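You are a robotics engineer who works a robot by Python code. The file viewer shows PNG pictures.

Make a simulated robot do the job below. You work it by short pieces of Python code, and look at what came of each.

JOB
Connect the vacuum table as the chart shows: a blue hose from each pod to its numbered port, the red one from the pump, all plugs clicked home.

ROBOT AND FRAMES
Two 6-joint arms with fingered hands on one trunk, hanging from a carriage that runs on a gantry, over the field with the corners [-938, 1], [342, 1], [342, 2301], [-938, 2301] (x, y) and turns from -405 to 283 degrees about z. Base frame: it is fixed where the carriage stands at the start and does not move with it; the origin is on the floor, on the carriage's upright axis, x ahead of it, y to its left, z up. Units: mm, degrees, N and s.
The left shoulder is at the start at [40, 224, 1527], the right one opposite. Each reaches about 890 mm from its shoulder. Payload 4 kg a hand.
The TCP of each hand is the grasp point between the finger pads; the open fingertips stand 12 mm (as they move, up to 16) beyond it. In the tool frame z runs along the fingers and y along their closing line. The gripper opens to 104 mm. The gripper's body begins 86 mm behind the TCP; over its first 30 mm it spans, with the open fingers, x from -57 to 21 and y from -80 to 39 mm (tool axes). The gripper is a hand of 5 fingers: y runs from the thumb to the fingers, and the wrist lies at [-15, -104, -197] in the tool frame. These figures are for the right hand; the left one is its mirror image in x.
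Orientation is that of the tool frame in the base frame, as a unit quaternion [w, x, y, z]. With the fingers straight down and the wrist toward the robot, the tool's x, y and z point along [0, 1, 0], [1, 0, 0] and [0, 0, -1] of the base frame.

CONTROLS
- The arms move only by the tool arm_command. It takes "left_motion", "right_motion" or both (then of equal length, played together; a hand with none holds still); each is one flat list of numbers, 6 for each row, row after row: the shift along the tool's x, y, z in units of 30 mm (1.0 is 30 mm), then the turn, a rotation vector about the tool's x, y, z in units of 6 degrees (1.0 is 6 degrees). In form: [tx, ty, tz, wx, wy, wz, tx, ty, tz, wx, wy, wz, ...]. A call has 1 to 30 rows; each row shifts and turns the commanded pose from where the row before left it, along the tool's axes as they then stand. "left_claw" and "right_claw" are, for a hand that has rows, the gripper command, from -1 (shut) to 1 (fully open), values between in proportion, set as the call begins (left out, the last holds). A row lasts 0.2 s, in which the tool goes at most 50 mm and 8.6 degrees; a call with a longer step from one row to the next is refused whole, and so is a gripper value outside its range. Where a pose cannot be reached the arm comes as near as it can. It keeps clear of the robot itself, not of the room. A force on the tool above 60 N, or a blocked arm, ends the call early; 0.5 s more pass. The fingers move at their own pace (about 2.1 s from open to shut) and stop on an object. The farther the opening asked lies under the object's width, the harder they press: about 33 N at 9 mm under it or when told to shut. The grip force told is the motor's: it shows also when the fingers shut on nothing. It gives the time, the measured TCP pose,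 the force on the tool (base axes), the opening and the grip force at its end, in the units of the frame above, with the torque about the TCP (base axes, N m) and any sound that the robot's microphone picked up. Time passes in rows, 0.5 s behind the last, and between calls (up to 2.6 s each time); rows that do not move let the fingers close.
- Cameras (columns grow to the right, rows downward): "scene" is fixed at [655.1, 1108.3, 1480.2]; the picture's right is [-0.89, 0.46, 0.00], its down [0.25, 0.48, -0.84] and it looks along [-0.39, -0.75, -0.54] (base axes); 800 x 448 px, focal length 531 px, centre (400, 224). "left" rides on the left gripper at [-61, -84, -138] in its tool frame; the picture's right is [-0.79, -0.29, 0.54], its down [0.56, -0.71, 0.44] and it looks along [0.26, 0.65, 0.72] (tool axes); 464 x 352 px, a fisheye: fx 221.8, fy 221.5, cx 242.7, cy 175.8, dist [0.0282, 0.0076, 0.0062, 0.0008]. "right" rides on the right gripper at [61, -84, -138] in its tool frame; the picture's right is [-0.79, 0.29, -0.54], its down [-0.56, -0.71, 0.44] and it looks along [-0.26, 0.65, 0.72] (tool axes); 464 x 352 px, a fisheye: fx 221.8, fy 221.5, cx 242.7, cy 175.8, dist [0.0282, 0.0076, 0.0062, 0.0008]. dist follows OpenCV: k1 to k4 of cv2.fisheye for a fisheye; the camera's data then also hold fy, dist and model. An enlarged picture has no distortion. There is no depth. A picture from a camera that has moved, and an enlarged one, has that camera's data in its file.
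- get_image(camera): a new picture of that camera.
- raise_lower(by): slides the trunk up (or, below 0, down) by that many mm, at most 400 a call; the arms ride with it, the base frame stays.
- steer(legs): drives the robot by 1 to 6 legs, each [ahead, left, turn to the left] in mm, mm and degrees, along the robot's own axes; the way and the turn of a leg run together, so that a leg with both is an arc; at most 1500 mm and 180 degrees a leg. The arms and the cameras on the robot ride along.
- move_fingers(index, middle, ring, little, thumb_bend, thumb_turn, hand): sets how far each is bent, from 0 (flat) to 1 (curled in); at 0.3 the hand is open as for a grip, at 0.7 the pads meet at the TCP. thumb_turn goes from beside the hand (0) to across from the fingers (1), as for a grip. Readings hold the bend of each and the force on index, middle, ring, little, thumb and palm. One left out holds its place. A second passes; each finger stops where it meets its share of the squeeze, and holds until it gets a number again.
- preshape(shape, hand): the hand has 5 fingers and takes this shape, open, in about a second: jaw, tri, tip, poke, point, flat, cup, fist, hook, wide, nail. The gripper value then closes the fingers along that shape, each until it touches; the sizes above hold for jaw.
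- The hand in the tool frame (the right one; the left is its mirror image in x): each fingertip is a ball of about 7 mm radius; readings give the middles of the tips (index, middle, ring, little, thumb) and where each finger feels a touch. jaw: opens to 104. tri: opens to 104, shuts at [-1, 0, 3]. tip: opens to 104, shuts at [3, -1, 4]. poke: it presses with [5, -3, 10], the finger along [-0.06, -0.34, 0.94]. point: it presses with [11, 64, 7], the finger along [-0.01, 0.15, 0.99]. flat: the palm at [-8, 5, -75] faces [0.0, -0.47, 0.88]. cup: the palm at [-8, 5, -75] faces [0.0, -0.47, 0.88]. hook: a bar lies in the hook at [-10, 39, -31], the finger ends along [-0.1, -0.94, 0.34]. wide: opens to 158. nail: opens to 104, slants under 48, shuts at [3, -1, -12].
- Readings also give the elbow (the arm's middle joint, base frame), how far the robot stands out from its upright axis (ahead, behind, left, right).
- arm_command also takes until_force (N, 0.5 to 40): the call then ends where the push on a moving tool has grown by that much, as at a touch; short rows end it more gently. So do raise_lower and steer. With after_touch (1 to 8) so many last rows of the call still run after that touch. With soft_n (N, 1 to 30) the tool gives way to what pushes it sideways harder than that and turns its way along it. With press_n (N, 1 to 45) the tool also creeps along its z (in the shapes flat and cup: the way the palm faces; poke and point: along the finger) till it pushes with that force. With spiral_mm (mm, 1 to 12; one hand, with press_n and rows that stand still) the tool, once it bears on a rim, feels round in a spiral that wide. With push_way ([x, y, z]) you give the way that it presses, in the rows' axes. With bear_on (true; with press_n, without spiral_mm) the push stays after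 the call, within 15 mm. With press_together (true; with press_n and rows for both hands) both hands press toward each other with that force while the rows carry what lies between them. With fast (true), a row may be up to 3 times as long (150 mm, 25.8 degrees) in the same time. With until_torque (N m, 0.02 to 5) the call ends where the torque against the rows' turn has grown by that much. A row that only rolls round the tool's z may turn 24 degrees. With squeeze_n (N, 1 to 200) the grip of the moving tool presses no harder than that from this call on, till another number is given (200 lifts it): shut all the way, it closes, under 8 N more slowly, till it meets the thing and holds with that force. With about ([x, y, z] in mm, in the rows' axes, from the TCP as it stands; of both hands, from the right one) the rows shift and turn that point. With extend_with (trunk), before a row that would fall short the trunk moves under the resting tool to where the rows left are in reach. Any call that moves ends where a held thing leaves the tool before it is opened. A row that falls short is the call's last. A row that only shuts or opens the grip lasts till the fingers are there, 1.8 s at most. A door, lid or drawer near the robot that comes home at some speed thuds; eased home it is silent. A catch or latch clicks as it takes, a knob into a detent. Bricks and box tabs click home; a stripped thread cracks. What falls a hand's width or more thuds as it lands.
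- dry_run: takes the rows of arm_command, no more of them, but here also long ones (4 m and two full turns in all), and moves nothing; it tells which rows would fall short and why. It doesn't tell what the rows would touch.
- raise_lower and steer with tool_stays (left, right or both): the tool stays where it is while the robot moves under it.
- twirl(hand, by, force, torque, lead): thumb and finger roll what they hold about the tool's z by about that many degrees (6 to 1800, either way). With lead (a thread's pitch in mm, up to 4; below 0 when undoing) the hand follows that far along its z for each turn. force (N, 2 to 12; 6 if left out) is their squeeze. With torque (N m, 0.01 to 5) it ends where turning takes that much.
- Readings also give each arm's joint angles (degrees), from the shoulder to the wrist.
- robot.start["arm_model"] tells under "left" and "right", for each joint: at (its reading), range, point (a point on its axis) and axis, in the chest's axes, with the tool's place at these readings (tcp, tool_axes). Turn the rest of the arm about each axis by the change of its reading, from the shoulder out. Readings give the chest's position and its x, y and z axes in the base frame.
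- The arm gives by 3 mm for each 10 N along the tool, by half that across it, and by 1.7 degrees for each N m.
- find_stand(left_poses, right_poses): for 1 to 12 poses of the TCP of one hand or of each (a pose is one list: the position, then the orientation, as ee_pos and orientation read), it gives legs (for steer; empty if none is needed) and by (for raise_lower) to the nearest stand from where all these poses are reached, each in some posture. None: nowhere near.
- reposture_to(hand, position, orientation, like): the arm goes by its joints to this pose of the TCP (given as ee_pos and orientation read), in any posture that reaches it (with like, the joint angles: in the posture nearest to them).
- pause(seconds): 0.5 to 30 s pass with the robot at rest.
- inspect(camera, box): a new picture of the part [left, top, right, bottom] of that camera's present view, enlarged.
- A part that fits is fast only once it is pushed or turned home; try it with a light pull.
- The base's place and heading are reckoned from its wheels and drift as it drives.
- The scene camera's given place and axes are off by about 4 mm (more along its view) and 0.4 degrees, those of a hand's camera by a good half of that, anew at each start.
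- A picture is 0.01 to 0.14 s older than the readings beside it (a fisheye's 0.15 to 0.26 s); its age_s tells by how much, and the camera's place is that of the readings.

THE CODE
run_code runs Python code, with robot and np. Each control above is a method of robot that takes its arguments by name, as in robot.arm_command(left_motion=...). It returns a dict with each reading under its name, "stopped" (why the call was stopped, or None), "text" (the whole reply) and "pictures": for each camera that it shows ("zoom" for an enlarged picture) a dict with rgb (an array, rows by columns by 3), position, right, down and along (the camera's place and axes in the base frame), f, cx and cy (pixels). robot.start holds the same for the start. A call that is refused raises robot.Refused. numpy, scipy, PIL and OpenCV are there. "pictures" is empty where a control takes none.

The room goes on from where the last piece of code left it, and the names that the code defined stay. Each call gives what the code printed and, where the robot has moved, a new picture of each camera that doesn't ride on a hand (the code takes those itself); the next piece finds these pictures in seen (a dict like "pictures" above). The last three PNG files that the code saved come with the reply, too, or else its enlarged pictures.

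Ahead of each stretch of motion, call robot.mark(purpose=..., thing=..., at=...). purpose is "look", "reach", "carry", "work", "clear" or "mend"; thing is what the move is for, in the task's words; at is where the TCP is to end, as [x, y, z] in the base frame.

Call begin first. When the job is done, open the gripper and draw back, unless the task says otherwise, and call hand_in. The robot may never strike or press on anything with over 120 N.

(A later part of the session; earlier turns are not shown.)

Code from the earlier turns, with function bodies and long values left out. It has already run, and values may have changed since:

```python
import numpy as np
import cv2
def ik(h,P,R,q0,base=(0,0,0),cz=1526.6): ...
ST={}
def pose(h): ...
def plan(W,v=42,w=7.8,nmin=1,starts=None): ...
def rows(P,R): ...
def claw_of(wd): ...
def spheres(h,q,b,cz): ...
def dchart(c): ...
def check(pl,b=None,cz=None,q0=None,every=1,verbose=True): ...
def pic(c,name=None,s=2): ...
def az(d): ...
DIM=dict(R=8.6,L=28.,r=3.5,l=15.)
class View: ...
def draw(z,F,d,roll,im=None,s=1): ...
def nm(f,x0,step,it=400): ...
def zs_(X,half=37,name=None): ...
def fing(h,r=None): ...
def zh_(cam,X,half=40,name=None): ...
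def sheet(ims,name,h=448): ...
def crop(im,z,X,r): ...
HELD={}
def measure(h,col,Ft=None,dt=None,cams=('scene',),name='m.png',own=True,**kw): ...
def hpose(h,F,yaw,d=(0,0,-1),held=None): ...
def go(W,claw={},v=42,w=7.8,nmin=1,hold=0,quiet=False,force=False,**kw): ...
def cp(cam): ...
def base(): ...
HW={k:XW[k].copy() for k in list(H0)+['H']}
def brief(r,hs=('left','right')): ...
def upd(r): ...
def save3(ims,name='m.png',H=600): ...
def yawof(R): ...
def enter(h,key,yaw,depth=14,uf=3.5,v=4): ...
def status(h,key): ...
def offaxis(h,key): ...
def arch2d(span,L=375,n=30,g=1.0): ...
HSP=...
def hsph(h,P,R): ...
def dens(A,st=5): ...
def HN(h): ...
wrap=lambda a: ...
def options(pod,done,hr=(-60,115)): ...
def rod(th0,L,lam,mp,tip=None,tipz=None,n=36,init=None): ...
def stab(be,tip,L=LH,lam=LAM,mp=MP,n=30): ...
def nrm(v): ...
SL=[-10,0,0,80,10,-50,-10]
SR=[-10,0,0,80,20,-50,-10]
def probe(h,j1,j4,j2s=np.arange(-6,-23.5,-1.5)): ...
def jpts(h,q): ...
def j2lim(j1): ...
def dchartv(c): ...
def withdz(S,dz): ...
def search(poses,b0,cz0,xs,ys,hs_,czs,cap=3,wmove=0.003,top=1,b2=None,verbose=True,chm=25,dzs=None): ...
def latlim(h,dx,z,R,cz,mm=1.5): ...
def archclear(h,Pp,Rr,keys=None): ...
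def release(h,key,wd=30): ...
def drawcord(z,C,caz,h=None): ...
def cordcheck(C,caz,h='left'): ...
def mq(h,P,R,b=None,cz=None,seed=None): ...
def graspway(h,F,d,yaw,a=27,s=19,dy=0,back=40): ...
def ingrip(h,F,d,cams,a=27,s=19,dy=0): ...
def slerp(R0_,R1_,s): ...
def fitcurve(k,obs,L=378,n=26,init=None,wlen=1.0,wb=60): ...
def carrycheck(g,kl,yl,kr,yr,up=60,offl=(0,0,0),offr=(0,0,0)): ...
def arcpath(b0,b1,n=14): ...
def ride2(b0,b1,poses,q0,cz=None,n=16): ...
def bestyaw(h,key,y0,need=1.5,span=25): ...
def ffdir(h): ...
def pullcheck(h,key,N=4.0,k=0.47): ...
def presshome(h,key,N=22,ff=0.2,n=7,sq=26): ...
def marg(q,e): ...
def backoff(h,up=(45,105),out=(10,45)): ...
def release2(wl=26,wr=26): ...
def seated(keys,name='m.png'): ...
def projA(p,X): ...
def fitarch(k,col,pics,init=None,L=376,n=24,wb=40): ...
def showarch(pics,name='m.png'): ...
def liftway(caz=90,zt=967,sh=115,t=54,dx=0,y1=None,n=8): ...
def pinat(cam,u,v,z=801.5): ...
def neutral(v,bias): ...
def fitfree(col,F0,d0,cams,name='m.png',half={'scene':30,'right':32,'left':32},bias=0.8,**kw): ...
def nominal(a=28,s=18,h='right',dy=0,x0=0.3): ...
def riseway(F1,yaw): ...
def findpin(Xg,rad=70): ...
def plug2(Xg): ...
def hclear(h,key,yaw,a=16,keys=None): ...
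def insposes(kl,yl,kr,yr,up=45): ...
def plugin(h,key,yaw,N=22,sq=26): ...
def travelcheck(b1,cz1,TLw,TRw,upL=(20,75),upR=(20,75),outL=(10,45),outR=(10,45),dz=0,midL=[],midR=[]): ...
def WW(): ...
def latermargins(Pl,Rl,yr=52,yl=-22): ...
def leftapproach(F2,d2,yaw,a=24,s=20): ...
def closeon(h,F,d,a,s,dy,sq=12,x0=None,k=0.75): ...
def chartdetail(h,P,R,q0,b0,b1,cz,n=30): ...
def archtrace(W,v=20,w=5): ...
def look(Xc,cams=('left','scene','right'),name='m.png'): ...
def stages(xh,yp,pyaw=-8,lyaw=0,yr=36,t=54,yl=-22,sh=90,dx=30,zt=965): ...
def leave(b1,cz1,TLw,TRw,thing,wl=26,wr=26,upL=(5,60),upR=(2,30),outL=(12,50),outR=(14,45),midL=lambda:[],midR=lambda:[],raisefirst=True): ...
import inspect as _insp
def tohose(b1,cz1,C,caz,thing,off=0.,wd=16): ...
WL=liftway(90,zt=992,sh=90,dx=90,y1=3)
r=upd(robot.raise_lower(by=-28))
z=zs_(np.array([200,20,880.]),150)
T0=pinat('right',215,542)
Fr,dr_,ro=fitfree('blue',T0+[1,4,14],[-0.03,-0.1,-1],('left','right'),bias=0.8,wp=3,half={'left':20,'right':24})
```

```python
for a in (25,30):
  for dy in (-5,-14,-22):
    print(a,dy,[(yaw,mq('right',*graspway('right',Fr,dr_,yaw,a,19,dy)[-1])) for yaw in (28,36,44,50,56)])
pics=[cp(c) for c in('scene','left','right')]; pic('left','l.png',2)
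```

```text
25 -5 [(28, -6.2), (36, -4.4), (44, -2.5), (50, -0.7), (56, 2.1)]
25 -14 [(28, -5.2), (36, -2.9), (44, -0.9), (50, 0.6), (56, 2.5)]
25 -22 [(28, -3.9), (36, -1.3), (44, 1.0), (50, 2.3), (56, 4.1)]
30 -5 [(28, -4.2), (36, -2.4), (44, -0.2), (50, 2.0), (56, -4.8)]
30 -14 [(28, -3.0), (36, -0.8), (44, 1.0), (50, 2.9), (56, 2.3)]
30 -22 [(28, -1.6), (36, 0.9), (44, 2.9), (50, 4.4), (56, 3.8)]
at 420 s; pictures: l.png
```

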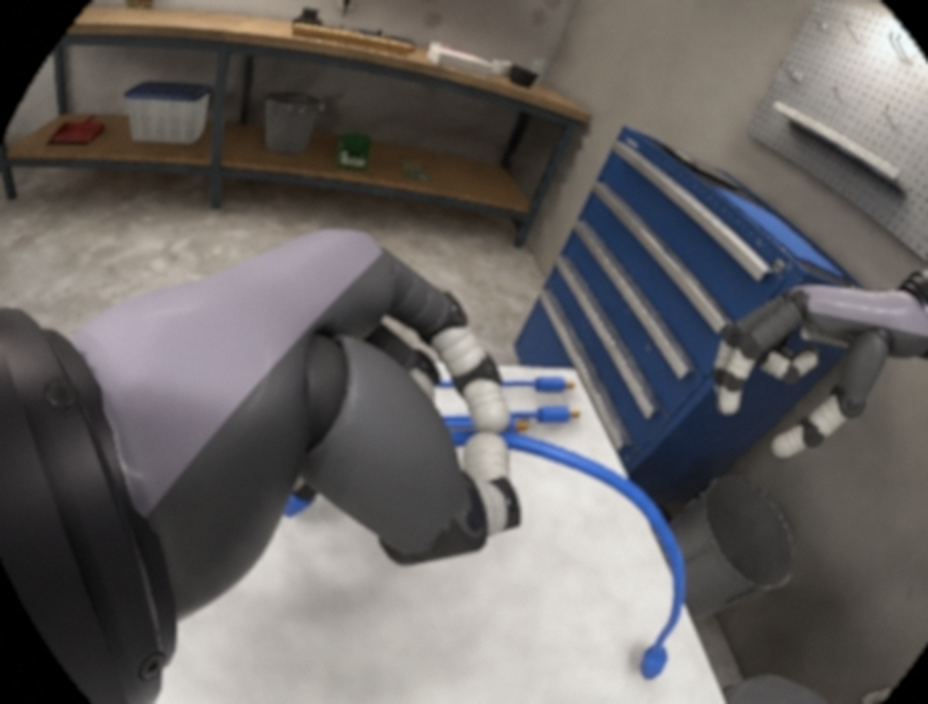

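```python
def cordmodel(F,d,k1=75,k2=65):
    pL,RL=pose('left'); pin=pL+RL@np.array([-2.6,-3,-8]); a0=F-d*30; u=nrm(np.r_[(pin-a0)[:2],0]); t=np.linspace(0,1,30)[:,None]
    return (1-t)**3*a0+3*(1-t)**2*t*(a0-d*k1)+3*(1-t)*t**2*(pin-u*k2)+t**3*pin
X=cordmodel(Fr,dr_); ims=[]
for c in ('left','right'):
    p=cp(c); im=cv2.resize(p['rgb'],None,fx=2,fy=2); cv2.polylines(im,[(projA(p,X)*2).astype(np.int32)],False,(0,255,0),1); ims.append(im)
sheet(ims,'m.png',600)
for yaw,a,dy in ((36,25,-5),(44,25,-22),(44,30,-16),(48,28,-16),(50,27,-16),(50,30,-5),(56,25,-5),(40,32,-20)):
    G_=graspway('right',Fr,dr_,yaw,a,19,dy); c,rr=hsph('right',*G_[-1]); D=np.linalg.norm(c[:,None]-X[None,3:],axis=2)-rr[:,None]-3.3
    i,j=np.unravel_index(D.argmin(),D.shape); print(yaw,a,dy,'margin',mq('right',*G_[-1]),'cord',round(D.min()),HSP[i].round(),j,'lowest',round((c[:,2]-rr).min()))
```

```text
36 25 -5 margin -4.4 cord 12 [ 11.  20. -72.  12.] 5 lowest 818
44 25 -22 margin 1.0 cord 3 [ 11.  28. -52.  10.] 3 lowest 819
44 30 -16 margin 1.5 cord 9 [  9.  22. -10.   9.] 0 lowest 817
48 28 -16 margin 1.7 cord 7 [ 11.  28. -52.  10.] 3 lowest 817
50 27 -16 margin 1.9 cord 6 [ 11.  28. -52.  10.] 3 lowest 817
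50 30 -5 margin 2.0 cord 14 [  9.  22. -10.   9.] 0 lowest 815
56 25 -5 margin 2.1 cord 10 [ 11.  20. -72.  12.] 5 lowest 815
40 32 -20 margin 2.3 cord 7 [  9.  22. -10.   9.] 0 lowest 818
at 420 s; pictures: m.png
```

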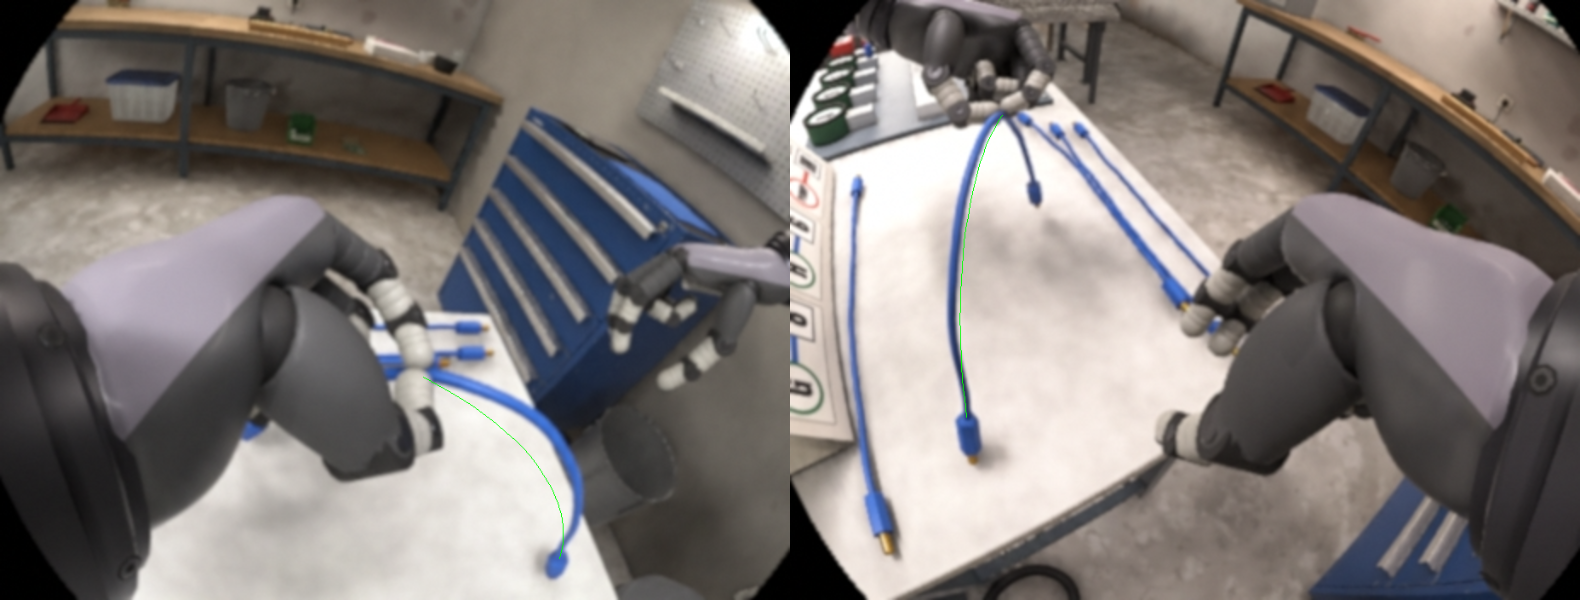

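```python
GA=(29,19,-8)
G_=graspway('right',Fr,dr_,50,*GA); W={'right':G_}
pl=plan({'right':G_,'left':[pose('left')]},v=20,w=5) if False else plan(W,v=20,w=5); check(pl)
print([round(float((np.linalg.norm(hsph('right',P,R)[0][:,None]-X[None,3:],axis=2)-hsph('right',P,R)[1][:,None]).min())) for P,R in zip(*pl['right'])])
robot.mark(purpose='reach',thing='blue hose plug for port 5',at=[float(x) for x in G_[-1][0]])
r=go(W,claw={'right':claw_of(38)},v=20,w=5,hold=1)
Fr,dr_=ingrip('right',Fr,dr_,('left','right'),*GA)
```

```text
right ikerr 0.0 chart (139, 'thumb', 12) qend [ 20. -11.   0.  42.  18. -68. -39.] maxdq 6.0 j2min -11.0 j6 -76.0 -68.0
[138, 133, 123, 111, 97, 83, 68, 54, 40, 27, 19, 15, 16]
13 rows, t 422.9
right pos [127.5, -72.6, 835.8] F [0.3, 0.0, 0.3] M [-0.01, 0.02, -0.03] w 39.3 g 0.0
F [116.5 -74.4 820.1] d [-33. -43. -84.] tip [111.4 -80.9 807.3] roll 49 score 689
grip point error in tool [ 6.9  1.6 -0.7] axis in tool [-48. -16.  86.] [-48. -14.  87.]
at 423 s; pictures: scene, m.png
```

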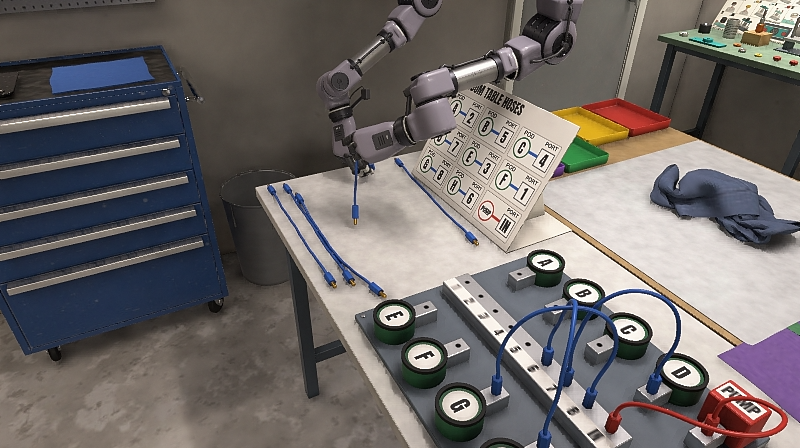

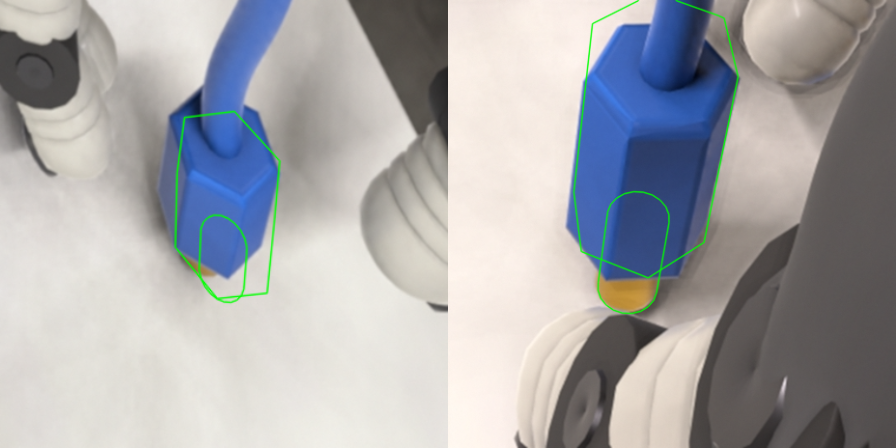

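```python
for F0 in ([118.5,-75,815.5],[120,-74,815]):
    F,d,ro=fitfree('blue',F0,dr_,('left','right'),bias=1.2,wp=3,half={'left':22,'right':30},rolls=(0,12,24,36,48))
    p,R=pose('right'); Fn,dn=nominal(GA[0],19,'right',GA[2]); print('err',R.T@(F-d*19-p)-(Fn-dn*19))
```

```text
F [116.4 -74.6 819.5] d [-33. -43. -84.] tip [111.3 -81.1 806.8] roll 50 score 590
err [ 6.7  1.6 -0.2]
F [116.5 -74.4 819.7] d [-33. -43. -84.] tip [111.4 -80.9 806.9] roll 50 score 591
err [ 6.8  1.7 -0.4]
at 423 s; pictures: m.png
```

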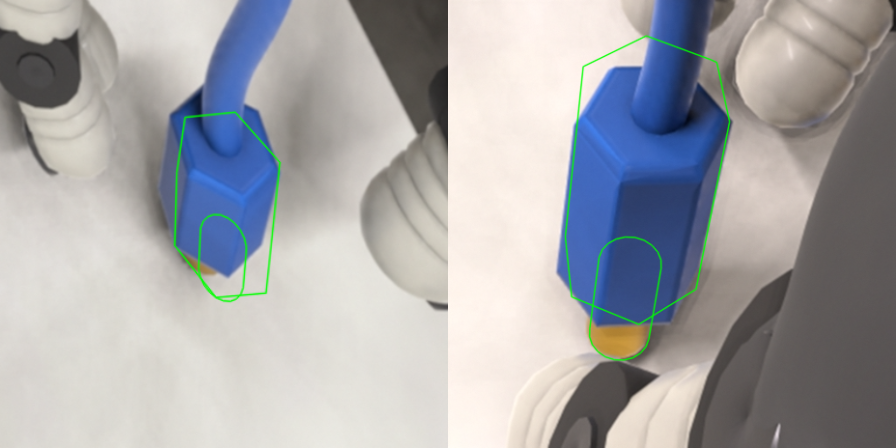

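```python
print(DIM); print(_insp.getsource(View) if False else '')
F0=np.array([118.5,-76,815.5]); z=zh_('right',F0-7*dr_,30); zl=zh_('left',F0-7*dr_,22); V=neutral(View(z,'blue',F0-7*dr_,42),0.6)
def fit_onbench(V,T0,d0,zt=802.3,bias=0.6):
    e1=nrm(np.cross(d0,[0,1.,0])); e2=np.cross(d0,e1)
    def un(x):
        d=nrm(d0+np.radians(x[2])*e1+np.radians(x[3])*e2); return np.r_[T0[:2]+x[:2],zt]-d*DIM['l'],d,x[4]
    f=lambda x:-sum(v.score(*un(x),bias=bias,wp=3) for v in V)
    best=min((nm(f,[0,0,0,0,r_],[2,2,6,6,10],300) for r_ in (0,15,30,45)),key=lambda s:s.fun); s=nm(f,best.x,[.7,.7,3,3,6],500)
    return (*un(s.x),-s.fun)
ims=[]
for zt in (799,802.3):
    F,d,ro,sc=fit_onbench([V],np.array([112.5,-83.]),dr_,zt)
    print(zt,F,d*100,ro,sc,'err',R.T@(F-d*19-p)-(Fn-dn*19)); ims+= [crop(draw(zz,F,d,ro),zz,F-7*d,38) for zz in (zl,z)]
sheet(ims,'m.png',400)
```

```text
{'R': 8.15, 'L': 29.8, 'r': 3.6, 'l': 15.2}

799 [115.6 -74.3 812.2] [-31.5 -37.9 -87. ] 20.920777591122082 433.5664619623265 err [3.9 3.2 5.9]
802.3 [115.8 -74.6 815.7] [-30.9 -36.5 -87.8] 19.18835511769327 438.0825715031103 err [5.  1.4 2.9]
at 423 s; pictures: m.png
```

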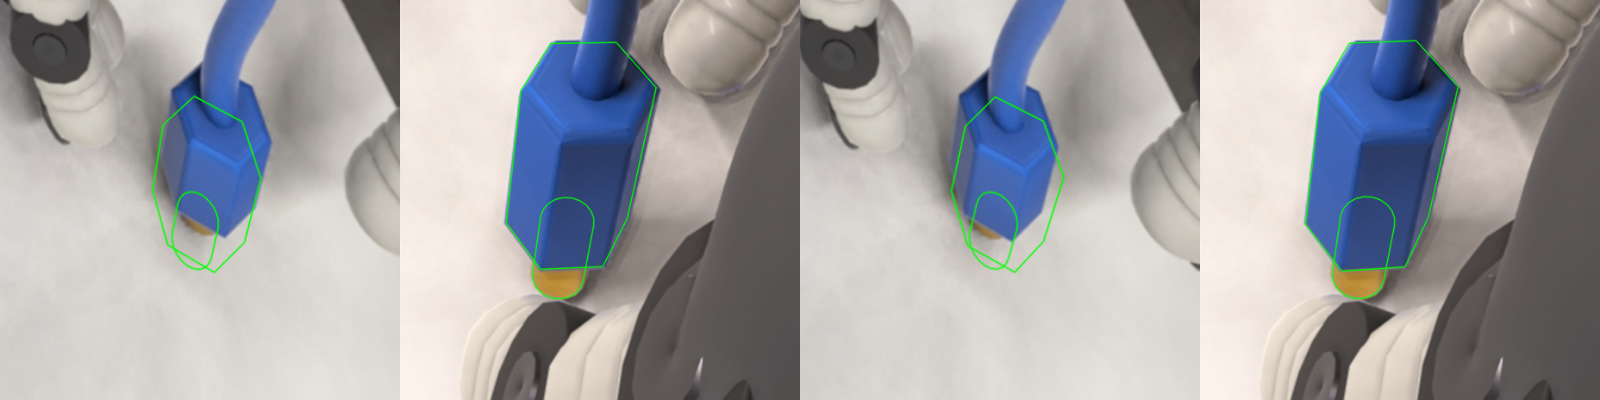

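```python
Fr,dr_=F,d
r=closeon('right',Fr,dr_,GA[0],19,GA[2],k=0.85)
F,d=measure('right','blue',cams=('left',),bias=0.5,wp=4)
```

```text
shift [3.6 1.2 2.5]
right pos [122.4, -69.6, 833.4] F [0.1, 0.7, -0.8] M [0.01, -0.02, 0.01] w 12.3 g 0.0
right bend [0.69, 0.68, 0.95, 0.96, 0.62, 1.0] ff [0.2, 0.1, 0.0, 0.0, 0.1, 0.0] tips [6.3, 9.0, 3.8] [0.0, -18.4, 2.5] touch None
right F [117.7 -80.  815.5] d [-28. -37. -89.] tip [113.4 -85.6 802. ] | tool F [-12.6  -2.8  16.9] d [-49.  -6.  87.] a=29.5 roll 11 score 338
at 425 s; pictures: scene, m.png
```

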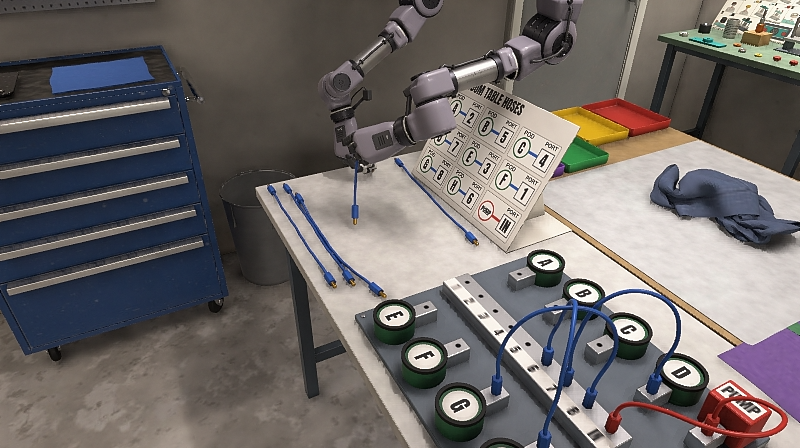

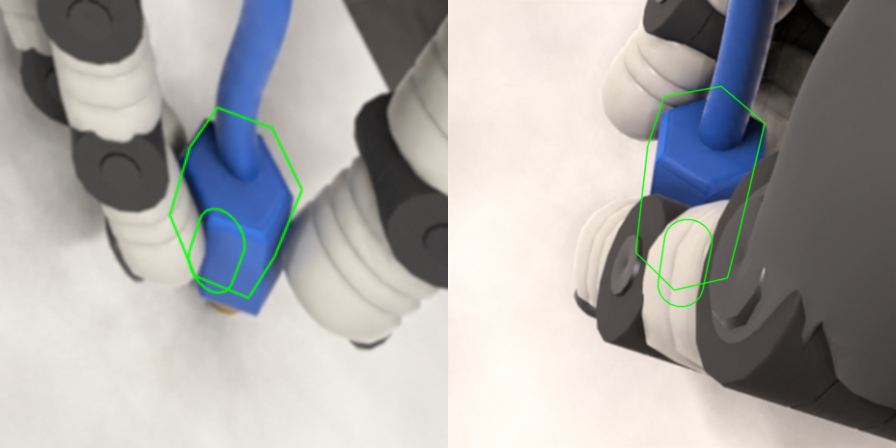

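```python
r=robot.get_image(camera='right'); print([k for k in r.keys()])
r=upd(robot.pause(seconds=0.5)) if 'right_gripper_width' not in r else upd(r)
brief(r); fing('right',r)
look(pose('right')[0]-[0,0,5],cams=('left','right'))
```

```text
['stopped', 'text', 'taken', 'pictures']
left pos [222.5, 67.1, 962.1] F [-0.4, -0.9, -1.1] M [0.01, -0.05, 0.02] w 0.0 g 6.0
right pos [122.4, -69.6, 833.3] F [0.6, 0.2, -0.3] M [-0.04, 0.02, -0.05] w 5.8 g 12.4
right bend [0.71, 0.69, 1.0, 1.0, 0.64, 1.0] ff [4.2, 6.8, 0.0, 0.0, 9.5, 0.0] tips [6.0, 2.2, 3.1] [0.6, -14.2, 1.8] touch [[2.2, -0.1, 0.1], [-7.7, 4.0, 4.0], None, None, [-1.7, -9.0, 2.0]]
at 426 s; pictures: scene, m.png
```

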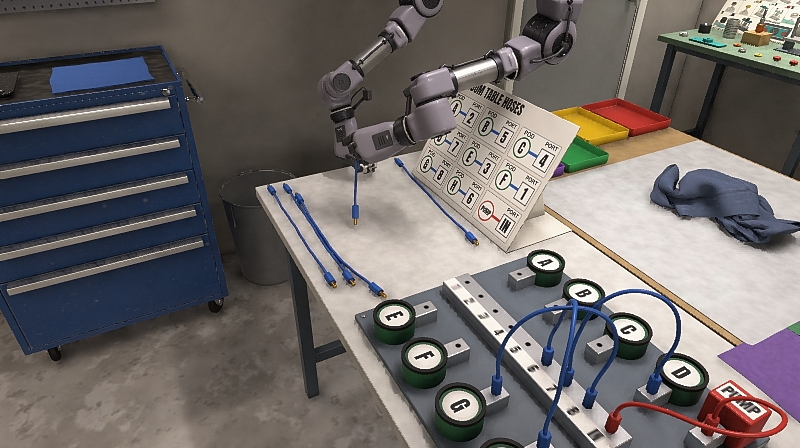

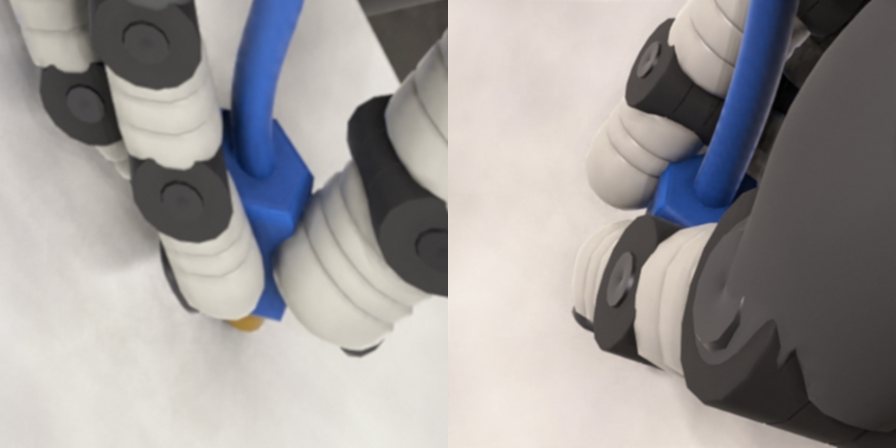

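```python
HELD['right']=(*nominal(24,19,'right',-5,-3),0.)
pL=pose('left')[0]
for F1 in ([142,-72,1016],[150,-80,1016],[160,-84,1016]):
    for yaw in (30,38,46):
        W={'right':riseway(F1,yaw)}; pl=plan(W,v=22,w=5)
        print(F1,yaw,round(np.linalg.norm(np.array(F1[:2])-pL[:2])),min(mq('right',P,R) for P,R in zip(*pl['right'])),mq('right',*W['right'][-1]))
```

```text
[142, -72, 1016] 30 161 -2.0 -2.0
[142, -72, 1016] 38 161 -0.6 0.5
[142, -72, 1016] 46 161 -0.6 2.3
[150, -80, 1016] 30 164 -0.6 0.0
[150, -80, 1016] 38 164 -0.6 2.5
[150, -80, 1016] 46 164 -0.6 4.1
[160, -84, 1016] 30 164 -0.5 1.2
[160, -84, 1016] 38 164 -0.6 3.6
[160, -84, 1016] 46 164 -0.6 5.2
at 426 s; pictures: none, as the robot has not moved
```

```python
F1=[156,-83,1016]; p,R=pose('right'); Ph,Rh=hpose('right',F1,40,[0,0,-1],held=nominal(22,20,'right',-5))
W={'right':[(p+[8,-12,45],slerp(R,Rh,0.1)),(p*0.4+Ph*0.6+[2,-16,0],slerp(R,Rh,0.65)),(Ph,Rh)]}; pl=plan(W,v=22,w=5); check(pl)
print([mq('right',P,R_) for P,R_ in zip(*pl['right'])])
robot.mark(purpose='carry',thing='blue hose plug for port 5',at=[float(x) for x in Ph])
r=go(W,v=22,w=5); fing('right',r)
z=zs_(np.array([200,20,920.]),150); save3([z['rgb']],'m.png',600); pic('right','r.png',2)
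```

```text
right ikerr 0.0 chart (135, 'thumb', 0) qend [ -3.  -7.   0. 109.  35. -85. -32.] maxdq 8.0 j2min -11.0 j6 -85.0 -68.0
[1.2, 1.0, 0.7, 0.6, 1.1, 2.1, 3.2, 4.1, 4.5, 4.6, 4.4, 4.0, 3.7]
12 rows, t 429.0
right pos [154.1, -83.6, 1038.8] F [-0.1, 0.9, -0.6] M [-0.08, 0.01, -0.03] w 5.0 g 12.3
right bend [0.71, 0.69, 1.0, 1.0, 0.65, 1.0] ff [4.6, 6.9, 0.0, 0.0, 10.3, 0.1] tips [6.3, 2.0, 3.8] [0.6, -14.2, 1.8] touch [[3.3, 1.3, -0.8], [-7.9, 3.2, 4.0], None, None, [-1.9, -8.9, 2.0]]
at 429 s; pictures: scene, m.png, r.png
```

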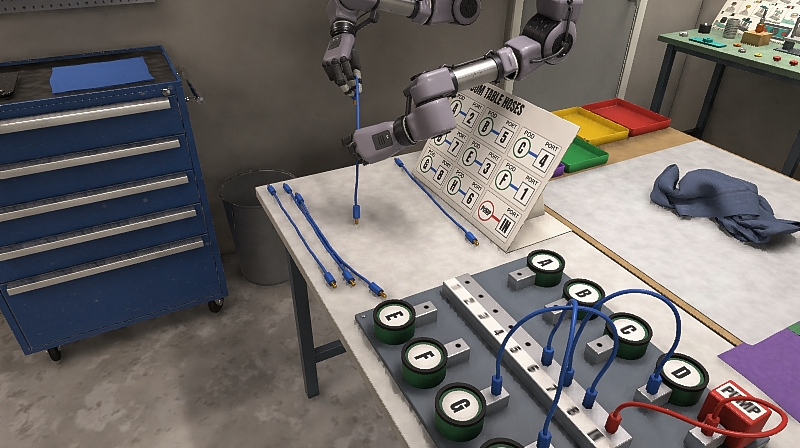

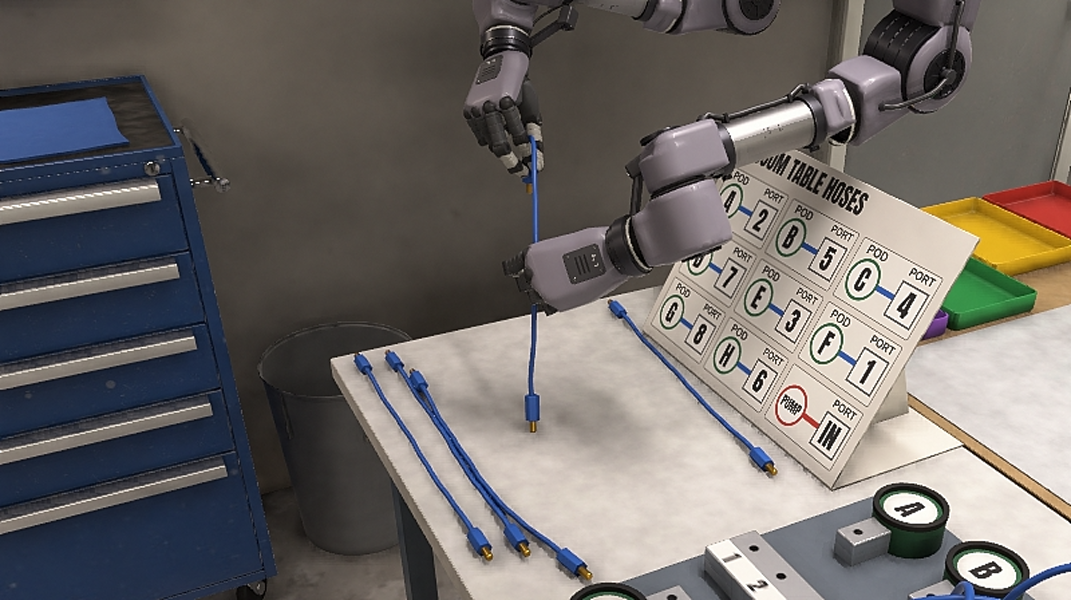

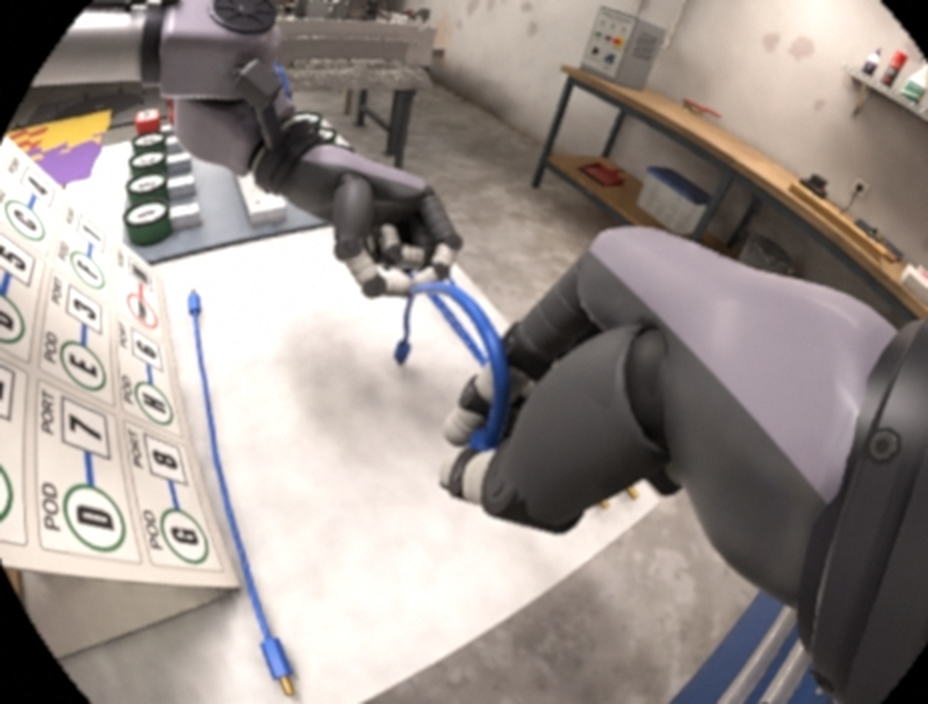

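```python
robot.mark(purpose='reach',thing='blue hose plug for pod B',at=[240.,92.,838.])
r=upd(robot.preshape(shape='tri',hand='left')); brief(r)
F2,d2,ro=plug2([240,95])
pic('right','r.png',2)
```

```text
left pos [222.5, 67.2, 962.2] F [-0.1, 0.3, -0.3] M [-0.02, 0.04, 0.01] w 91.6 g 0.2
right pos [154.4, -83.9, 1038.8] F [-0.2, 0.9, -0.5] M [0.01, 0.0, -0.01] w 5.0 g 12.2
[(25, array([250., 119., 806.]), np.int32(1064))]
F [247.2 117.4 814.2] d [ 24.  38. -89.] tip [250.9 123.2 800.7] roll 23 score 884
at 430 s; pictures: scene, m.png, r.png
```

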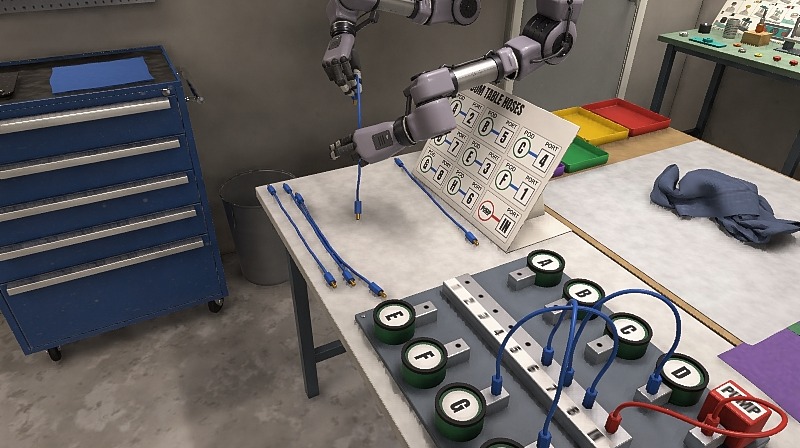

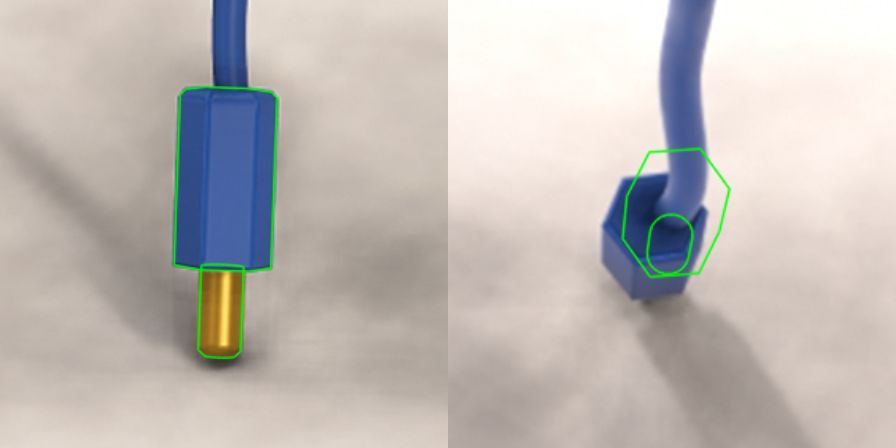

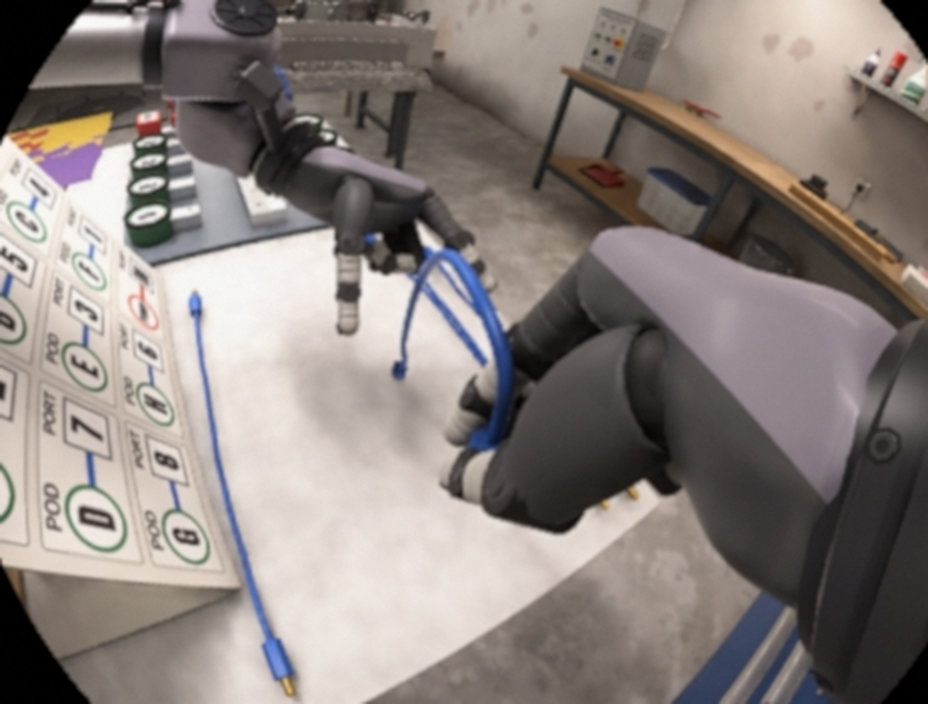

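```python
z=zh_('right',F2-7*d2,24); V=neutral(View(z,'blue',F2-7*d2,42),0.8)
best=None
for dx in np.arange(-10,6,1.):
    for dy in np.arange(-12,6,1.):
        s_=V.score(F2+[dx,dy,1],d2,ro,bias=0.8,wp=3)
        if best is None or s_>best[0]: best=(s_,dx,dy)
print(best); F2b=F2+[best[1],best[2],1]; sheet([crop(draw(z,F2b,d2,ro),z,F2b-7*d2,38)],'m.png')
for a in (24,28):
    print(a,[(yaw,[mq('left',*g,seed=SL) for g in graspway('left',F2b,d2,yaw,a,20,-4,back=45)]) for yaw in (-35,-28,-21,-14)])
```

```text
(np.float64(155.74453138990307), np.float64(-3.0), np.float64(0.0))
24 [(-35, [4.1, 1.9, -0.1]), (-28, [3.4, 1.3, -0.7]), (-21, [2.8, 0.6, -1.4]), (-14, [1.9, -0.3, -2.3])]
28 [(-35, [5.8, 3.6, 1.5]), (-28, [5.0, 2.9, 0.9]), (-21, [4.5, 2.3, 0.2]), (-14, [3.7, 1.5, -0.6])]
at 430 s; pictures: m.png
```

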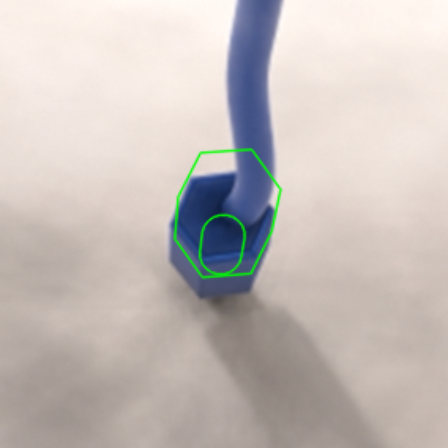

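```python
F2=F2+[-4,-3,0.8]
print([mq('left',*g,seed=SL) for g in graspway('left',F2,d2,-32,30,20,-4,back=45)])
F2n,d2n=leftapproach(F2,d2,-32,a=30,s=20)
```

```text
[6.0, 3.8, 1.7]
left ikerr 0.0 chart (46, 'elbow', 0) qend [ 12.  -9.   0.  55.  26. -36. -51.] maxdq 6.0 j2min -9.0 j6 -49.0 -36.0
18 rows, t 434.3
left pos [240.3, 107.9, 836.8] F [0.0, 0.7, 0.4] M [0.01, 0.04, 0.03] w 38.2 g 0.0
F [245.  116.6 815.7] d [ 33.  34. -88.] tip [250.  121.8 802.3] roll 27 score 438
grip point error in tool [ 1.1 -2.8 -0.3] axis in tool [51.  2. 86.] [50. -7. 86.]
at 434 s; pictures: scene, m.png
```

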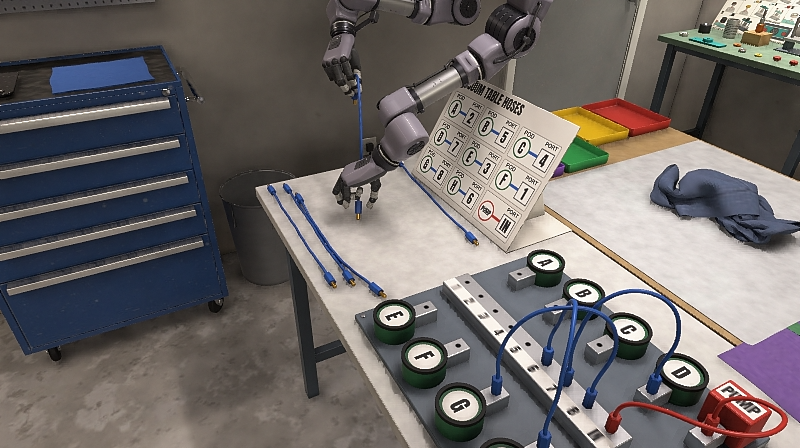

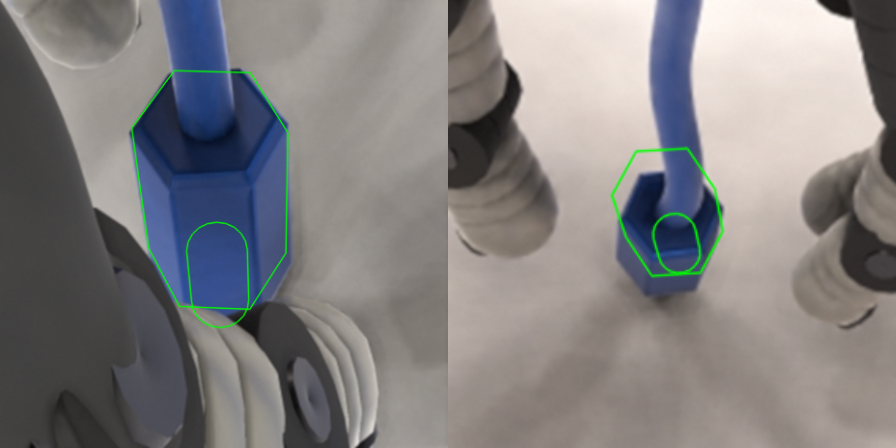

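```python
def closeon(h,F,d,a,s,dy,sq=12,x0=None,k=0.75):
    x0={'left':-0.8,'right':1.0}[h] if x0 is None else x0
    p,R=pose(h); Fn,dn=nominal(a,s,h,dy,x0); e=(R.T@(F-d*s-p)-(Fn-dn*s))*k; print('shift',e)
    r=upd(robot.arm_command(**{h+'_motion':[float(x) for x in e/30]+[0.]*3+[0.]*6*7,h+'_claw':-1},squeeze_n=sq)); brief(r,[h]); fing(h,r)
    HELD[h]=(*nominal(min(a-4,24),s,h,dy,-2),0.); return r
r=closeon('left',F2n-[0,0,0.7],d2n,30,20,-4)
look(pose('left')[0]-[0,0,8])
print('L at B',[(y,hclear('left','B',y)) for y in range(0,130,15)])
print('R at p5',[(y,hclear('right','p5',y)) for y in range(40,190,15)])
print('L at p5',[(y,hclear('left','p5',y)) for y in range(-120,120,15)])
print('R at B',[(y,hclear('right','B',y)) for y in range(-90,120,15)])
```

```text
shift [ 0.1 -2.2  0.3]
left pos [238.8, 108.3, 838.6] F [0.4, -0.4, 0.8] M [0.02, -0.01, 0.0] w 9.4 g 12.4
left bend [0.67, 0.68, 0.99, 0.99, 0.66, 1.0] ff [5.5, 5.0, 0.0, 0.0, 10.2, 0.1] tips [-6.0, 11.3, 3.9] [-0.6, -13.0, 3.0] touch [[-5.1, 6.5, 2.7], [6.7, 6.8, 5.7], None, None, [-0.9, -8.2, 3.8]]
L at B [(0, (87, 'H')), (15, (92, 'H')), (30, (93, 'H')), (45, (98, 'H')), (60, (98, 'H')), (75, (101, 'H')), (90, (105, 'H')), (105, (109, 'H')), (120, (113, 'H'))]
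R at p5 [(40, (12, 'H')), (55, (8, 'H')), (70, (6, 'H')), (85, (6, 'H')), (100, (3, 'H')), (115, (0, 'H')), (130, (2, 'H')), (145, (-9, 'H')), (160, (-17, 'H')), (175, (-22, 'G'))]
L at p5 [(-120, (-20, 'G')), (-105, (-39, 'G')), (-90, (-36, 'H')), (-75, (-37, 'H')), (-60, (-31, 'H')), (-45, (-44, 'D')), (-30, (-36, 'D')), (-15, (-8, 'H')), (0, (-16, 'H')), (15, (-11, 'H')), (30, (-6, 'H')), (45, (2, 'H')), (60, (0, 'H')), (75, (4, 'H')), (90, (5, 'H')), (105, (7, 'H'))]
R at B [(-90, (54, 'D')), (-75, (68, 'D')), (-60, (87, 'D')), (-45, (109, 'D')), (-30, (112, 'H')), (-15, (107, 'H')), (0, (104, 'H')), (15, (100, 'H')), (30, (98, 'H')), (45, (96, 'H')), (60, (93, 'H')), (75, (92, 'H')), (90, (83, 'H')), (105, (73, 'H'))]
at 436 s; pictures: scene, m.png
```

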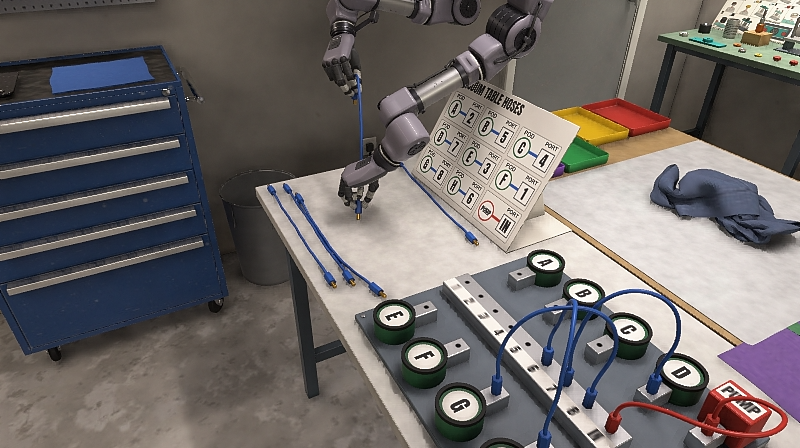

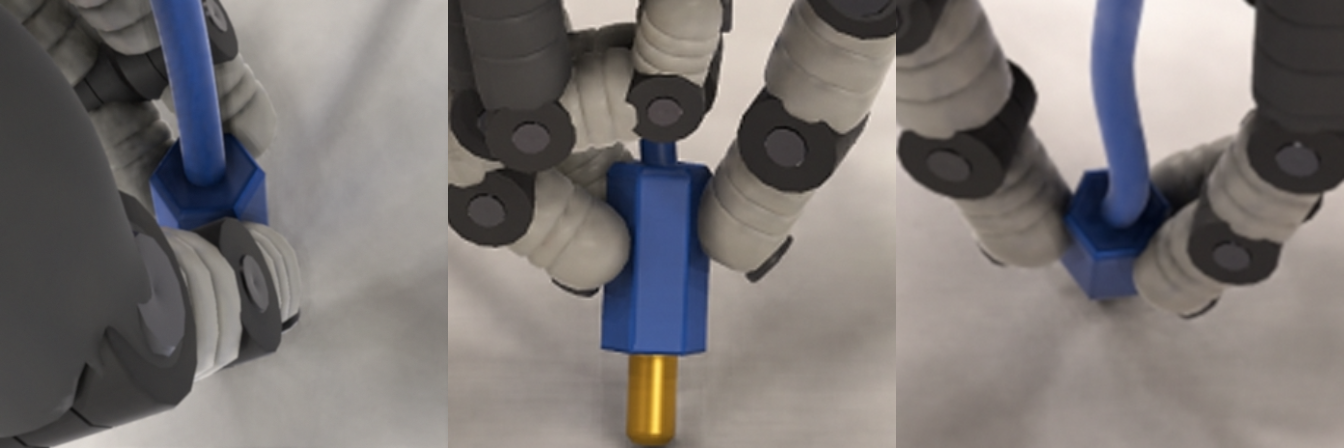

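```python
def armsgap(g,kl,yl,kr,yr,a=18,dzl=25,dzr=0):
    b=tuple(g[:3]); sp={}
    for h,k,y,dz,sd in (('left',kl,yl,dzl,SL),('right',kr,yr,dzr,SR)):
        P,R=hpose(h,HW[k]+[0,0,dz],y,held=nominal(a,19,h,-5,-2)); q,e,_=ik(h,P,R,sd,b,g[3]); sp[h]=spheres(h,q,b,g[3])
    return min((round(np.linalg.norm(c-c2)-r-r2),t,t2) for c,r,t in sp['left'] for c2,r2,t2 in sp['right'])
cz=ST['chest position'][2]
for yl,yr in ((45,100),(55,105),(60,115),(70,100),(40,85),(30,85)):
    print('==',yl,yr)
    g=search(insposes('B',yl,'p5',yr),base(),cz,np.arange(-160,336,30),np.arange(30,420,30),np.arange(40,115,7.5),[1505,1535,1565],verbose=False)
    if g is not None: print('   arms',armsgap(g,'B',yl,'p5',yr))
```

```text
== 45 100
stand [  50.   90.   85. 1505.] margins [ 3.2 -0.5 -3.3  4.2  1.7 -0.9] chart 66 arch 190
   arms (65, 'index', 'palm')
== 55 105
stand [  80.   90.   85. 1505.] margins [ 3.7 -0.1 -3.1  1.8  0.2 -2.3] chart 50 arch 211
   arms (67, 'index', 'index')
== 60 115
stand [ 140.   150.    92.5 1565. ] margins [ 4.5  0.4 -2.2 -1.4  0.7 -1.8] chart 95 arch 211
   arms (63, 'index', 'index')
== 70 100
stand [ 140.   120.    92.5 1565. ] margins [ 3.6 -1.1 -3.7 -1.  -1.9 -3.6] chart 99 arch 223
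   arms (75, 'index', 'index')
== 40 85
stand [ -10.    90.    77.5 1505. ] margins [ 3.6  0.1 -2.7  3.  -1.  -2.6] chart 51 arch 183
   arms (61, 'index', 'palm')
== 30 85
stand [ -70.  120.   70. 1505.] margins [ 5.3 -0.2 -3.  -0.9  0.1 -2. ] chart 36 arch 167
   arms (56, 'index', 'thumb')
at 436 s; pictures: none, as the robot has not moved
```

```python
F,d=measure('left','blue',cams=('right','scene'),bias=0.3,wp=4,name='a.png')
F,d=measure('right','blue',cams=('scene',),bias=0.3,wp=4,name='m.png')
for yl,yr in ((35,100),(45,112),(35,112),(25,100),(50,125)):
    print('==',yl,yr,hclear('right','p5',yr,a=20))
    g=search(insposes('B',yl,'p5',yr),base(),cz,np.arange(-160,336,20),np.arange(30,320,20),np.arange(55,115,5),[1475,1505,1535,1565],verbose=False)
    if g is not None: print('   arms',armsgap(g,'B',yl,'p5',yr))
```

```text
left F [246.1 116.3 813.7] d [ 25.  33. -91.] tip [249.9 121.3 799.9] | tool F [12.2 -0.1 24.3] d [47. -4. 88.] a=27.8 roll 25 score 978
right F [ 158.7  -84.9 1016.2] d [ 22.   8. -97.] tip [ 162.   -83.7 1001.5] | tool F [-11.9   0.6  19.7] d [-45.  13.  88.] a=27.0 roll 17 score 458
== 35 100 (4, 'H')
stand [  20.   70.   80. 1475.] margins [ 2.4  3.2 -0.1  0.6  2.3 -0.3] chart 46 arch 172
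   arms (62, 'index', 'palm')
== 45 112 (-1, 'H')
stand [ 120.   70.   90. 1475.] margins [ 2.7  3.7  0.4  4.5  1.6 -1.3] chart 70 arch 189
   arms (62, 'index', 'index')
== 35 112 (-1, 'H')
stand [  60.   90.   85. 1475.] margins [ 4.1  1.6 -1.3  4.7  3.3  0.2] chart 57 arch 172
   arms (63, 'index', 'index')
== 25 100 (4, 'H')
stand [ -20.  130.   75. 1505.] margins [ 4.4  0.9 -1.8  2.6  1.3 -1.4] chart 44 arch 152
   arms (61, 'index', 'palm')
== 50 125 (-1, 'H')
stand [ 160.   70.   95. 1475.] margins [-0.3  3.5  0.3 -0.3  5.2  2. ] chart 92 arch 195
   arms (55, 'index', 'index')
at 436 s; pictures: a.png, m.png
```

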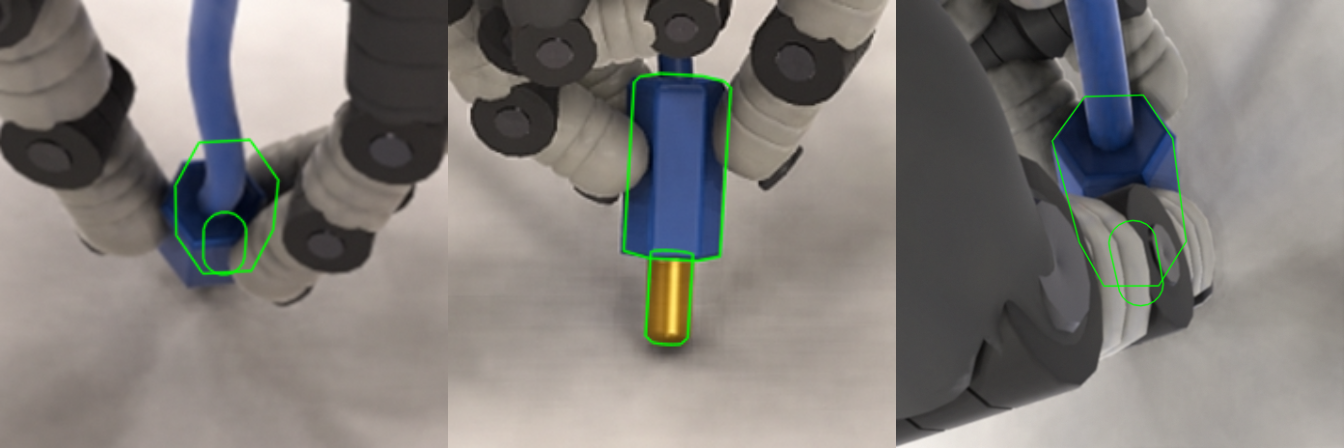

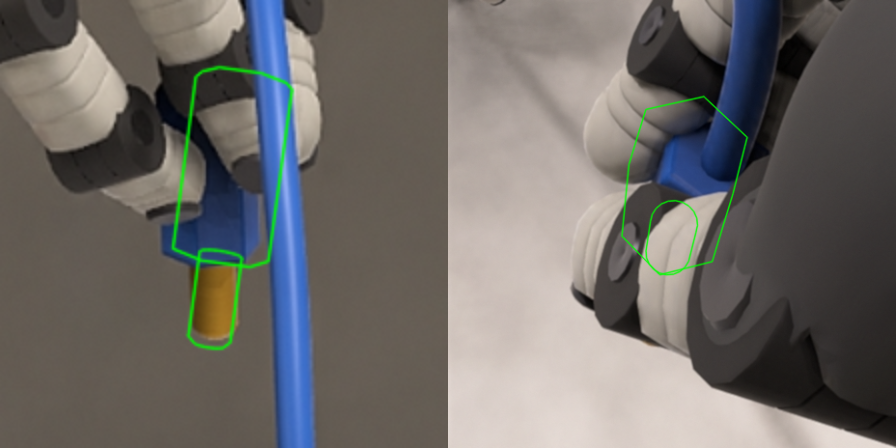

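```python
HELD['right']=(*nominal(21,18,'right',-5,-4),0.)
yl,yr=38,106
g=search(insposes('B',yl,'p5',yr),base(),cz,np.arange(-20,140,10),np.arange(40,160,10),np.arange(75,96,2.5),[1475,1490,1505,1520,1535])
print(armsgap(g,'B',yl,'p5',yr))
A=carrycheck(g,'B',yl,'p5',yr,up=70,offl=(-15,-45,0),offr=(25,-70,0))
pL,RL=pose('left'); W={'left':[(pL+[3,6,35],RL),A['left']],'right':[A['right']]}
q=check(plan(W,v=22,w=5)); ride2(base(),tuple(g[:3]),A,q)
print(cz,g)
```

```text
stand [  60.   70.   85. 1475.] margins [ 0.1  2.8 -0.4  3.6  2.9 -0. ] chart 59 arch 174
    left [ 42  -6  20  51 -57 -63]
    left [ 24 -10  61  33 -67 -47]
    left [ 21 -13  61  27 -60 -51]
    right [ 34  -6  34  46 -42 -39]
    right [ 24 -11  59  24 -50 -24]
    right [ 24 -13  54  14 -42 -24]
(64, 'index', 'palm')
carry poses now [245.2  53.9 996.8] [281.5 -86.4 992.3]
left ikerr 0.0 chart (74, 'elbow', 3) qend [ 18.  -8.   0.  74.  38. -81. -39.] maxdq 6.0 j2min -10.0 j6 -81.0 -36.0
right ikerr 0.0 chart (172, 'fore', 7) qend [ 10.  -8.   0.  84.  26. -62. -22.] maxdq 3.0 j2min -8.0 j6 -85.0 -62.0
arms (84, 'index', 'index', 11)
left chart 93 arches (157, 'D', 'hand') path [[245, 54], [275, 199], [249, 344], [173, 471], [56, 561]]
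right chart 168 arches (101, 'G', 'hand') path [[282, -86], [359, 81], [371, 266], [315, 442], [199, 585]]
base min y -24 max x 60
1534.8 [  60.   70.   85. 1475.]
at 436 s; pictures: none, as the robot has not moved
```

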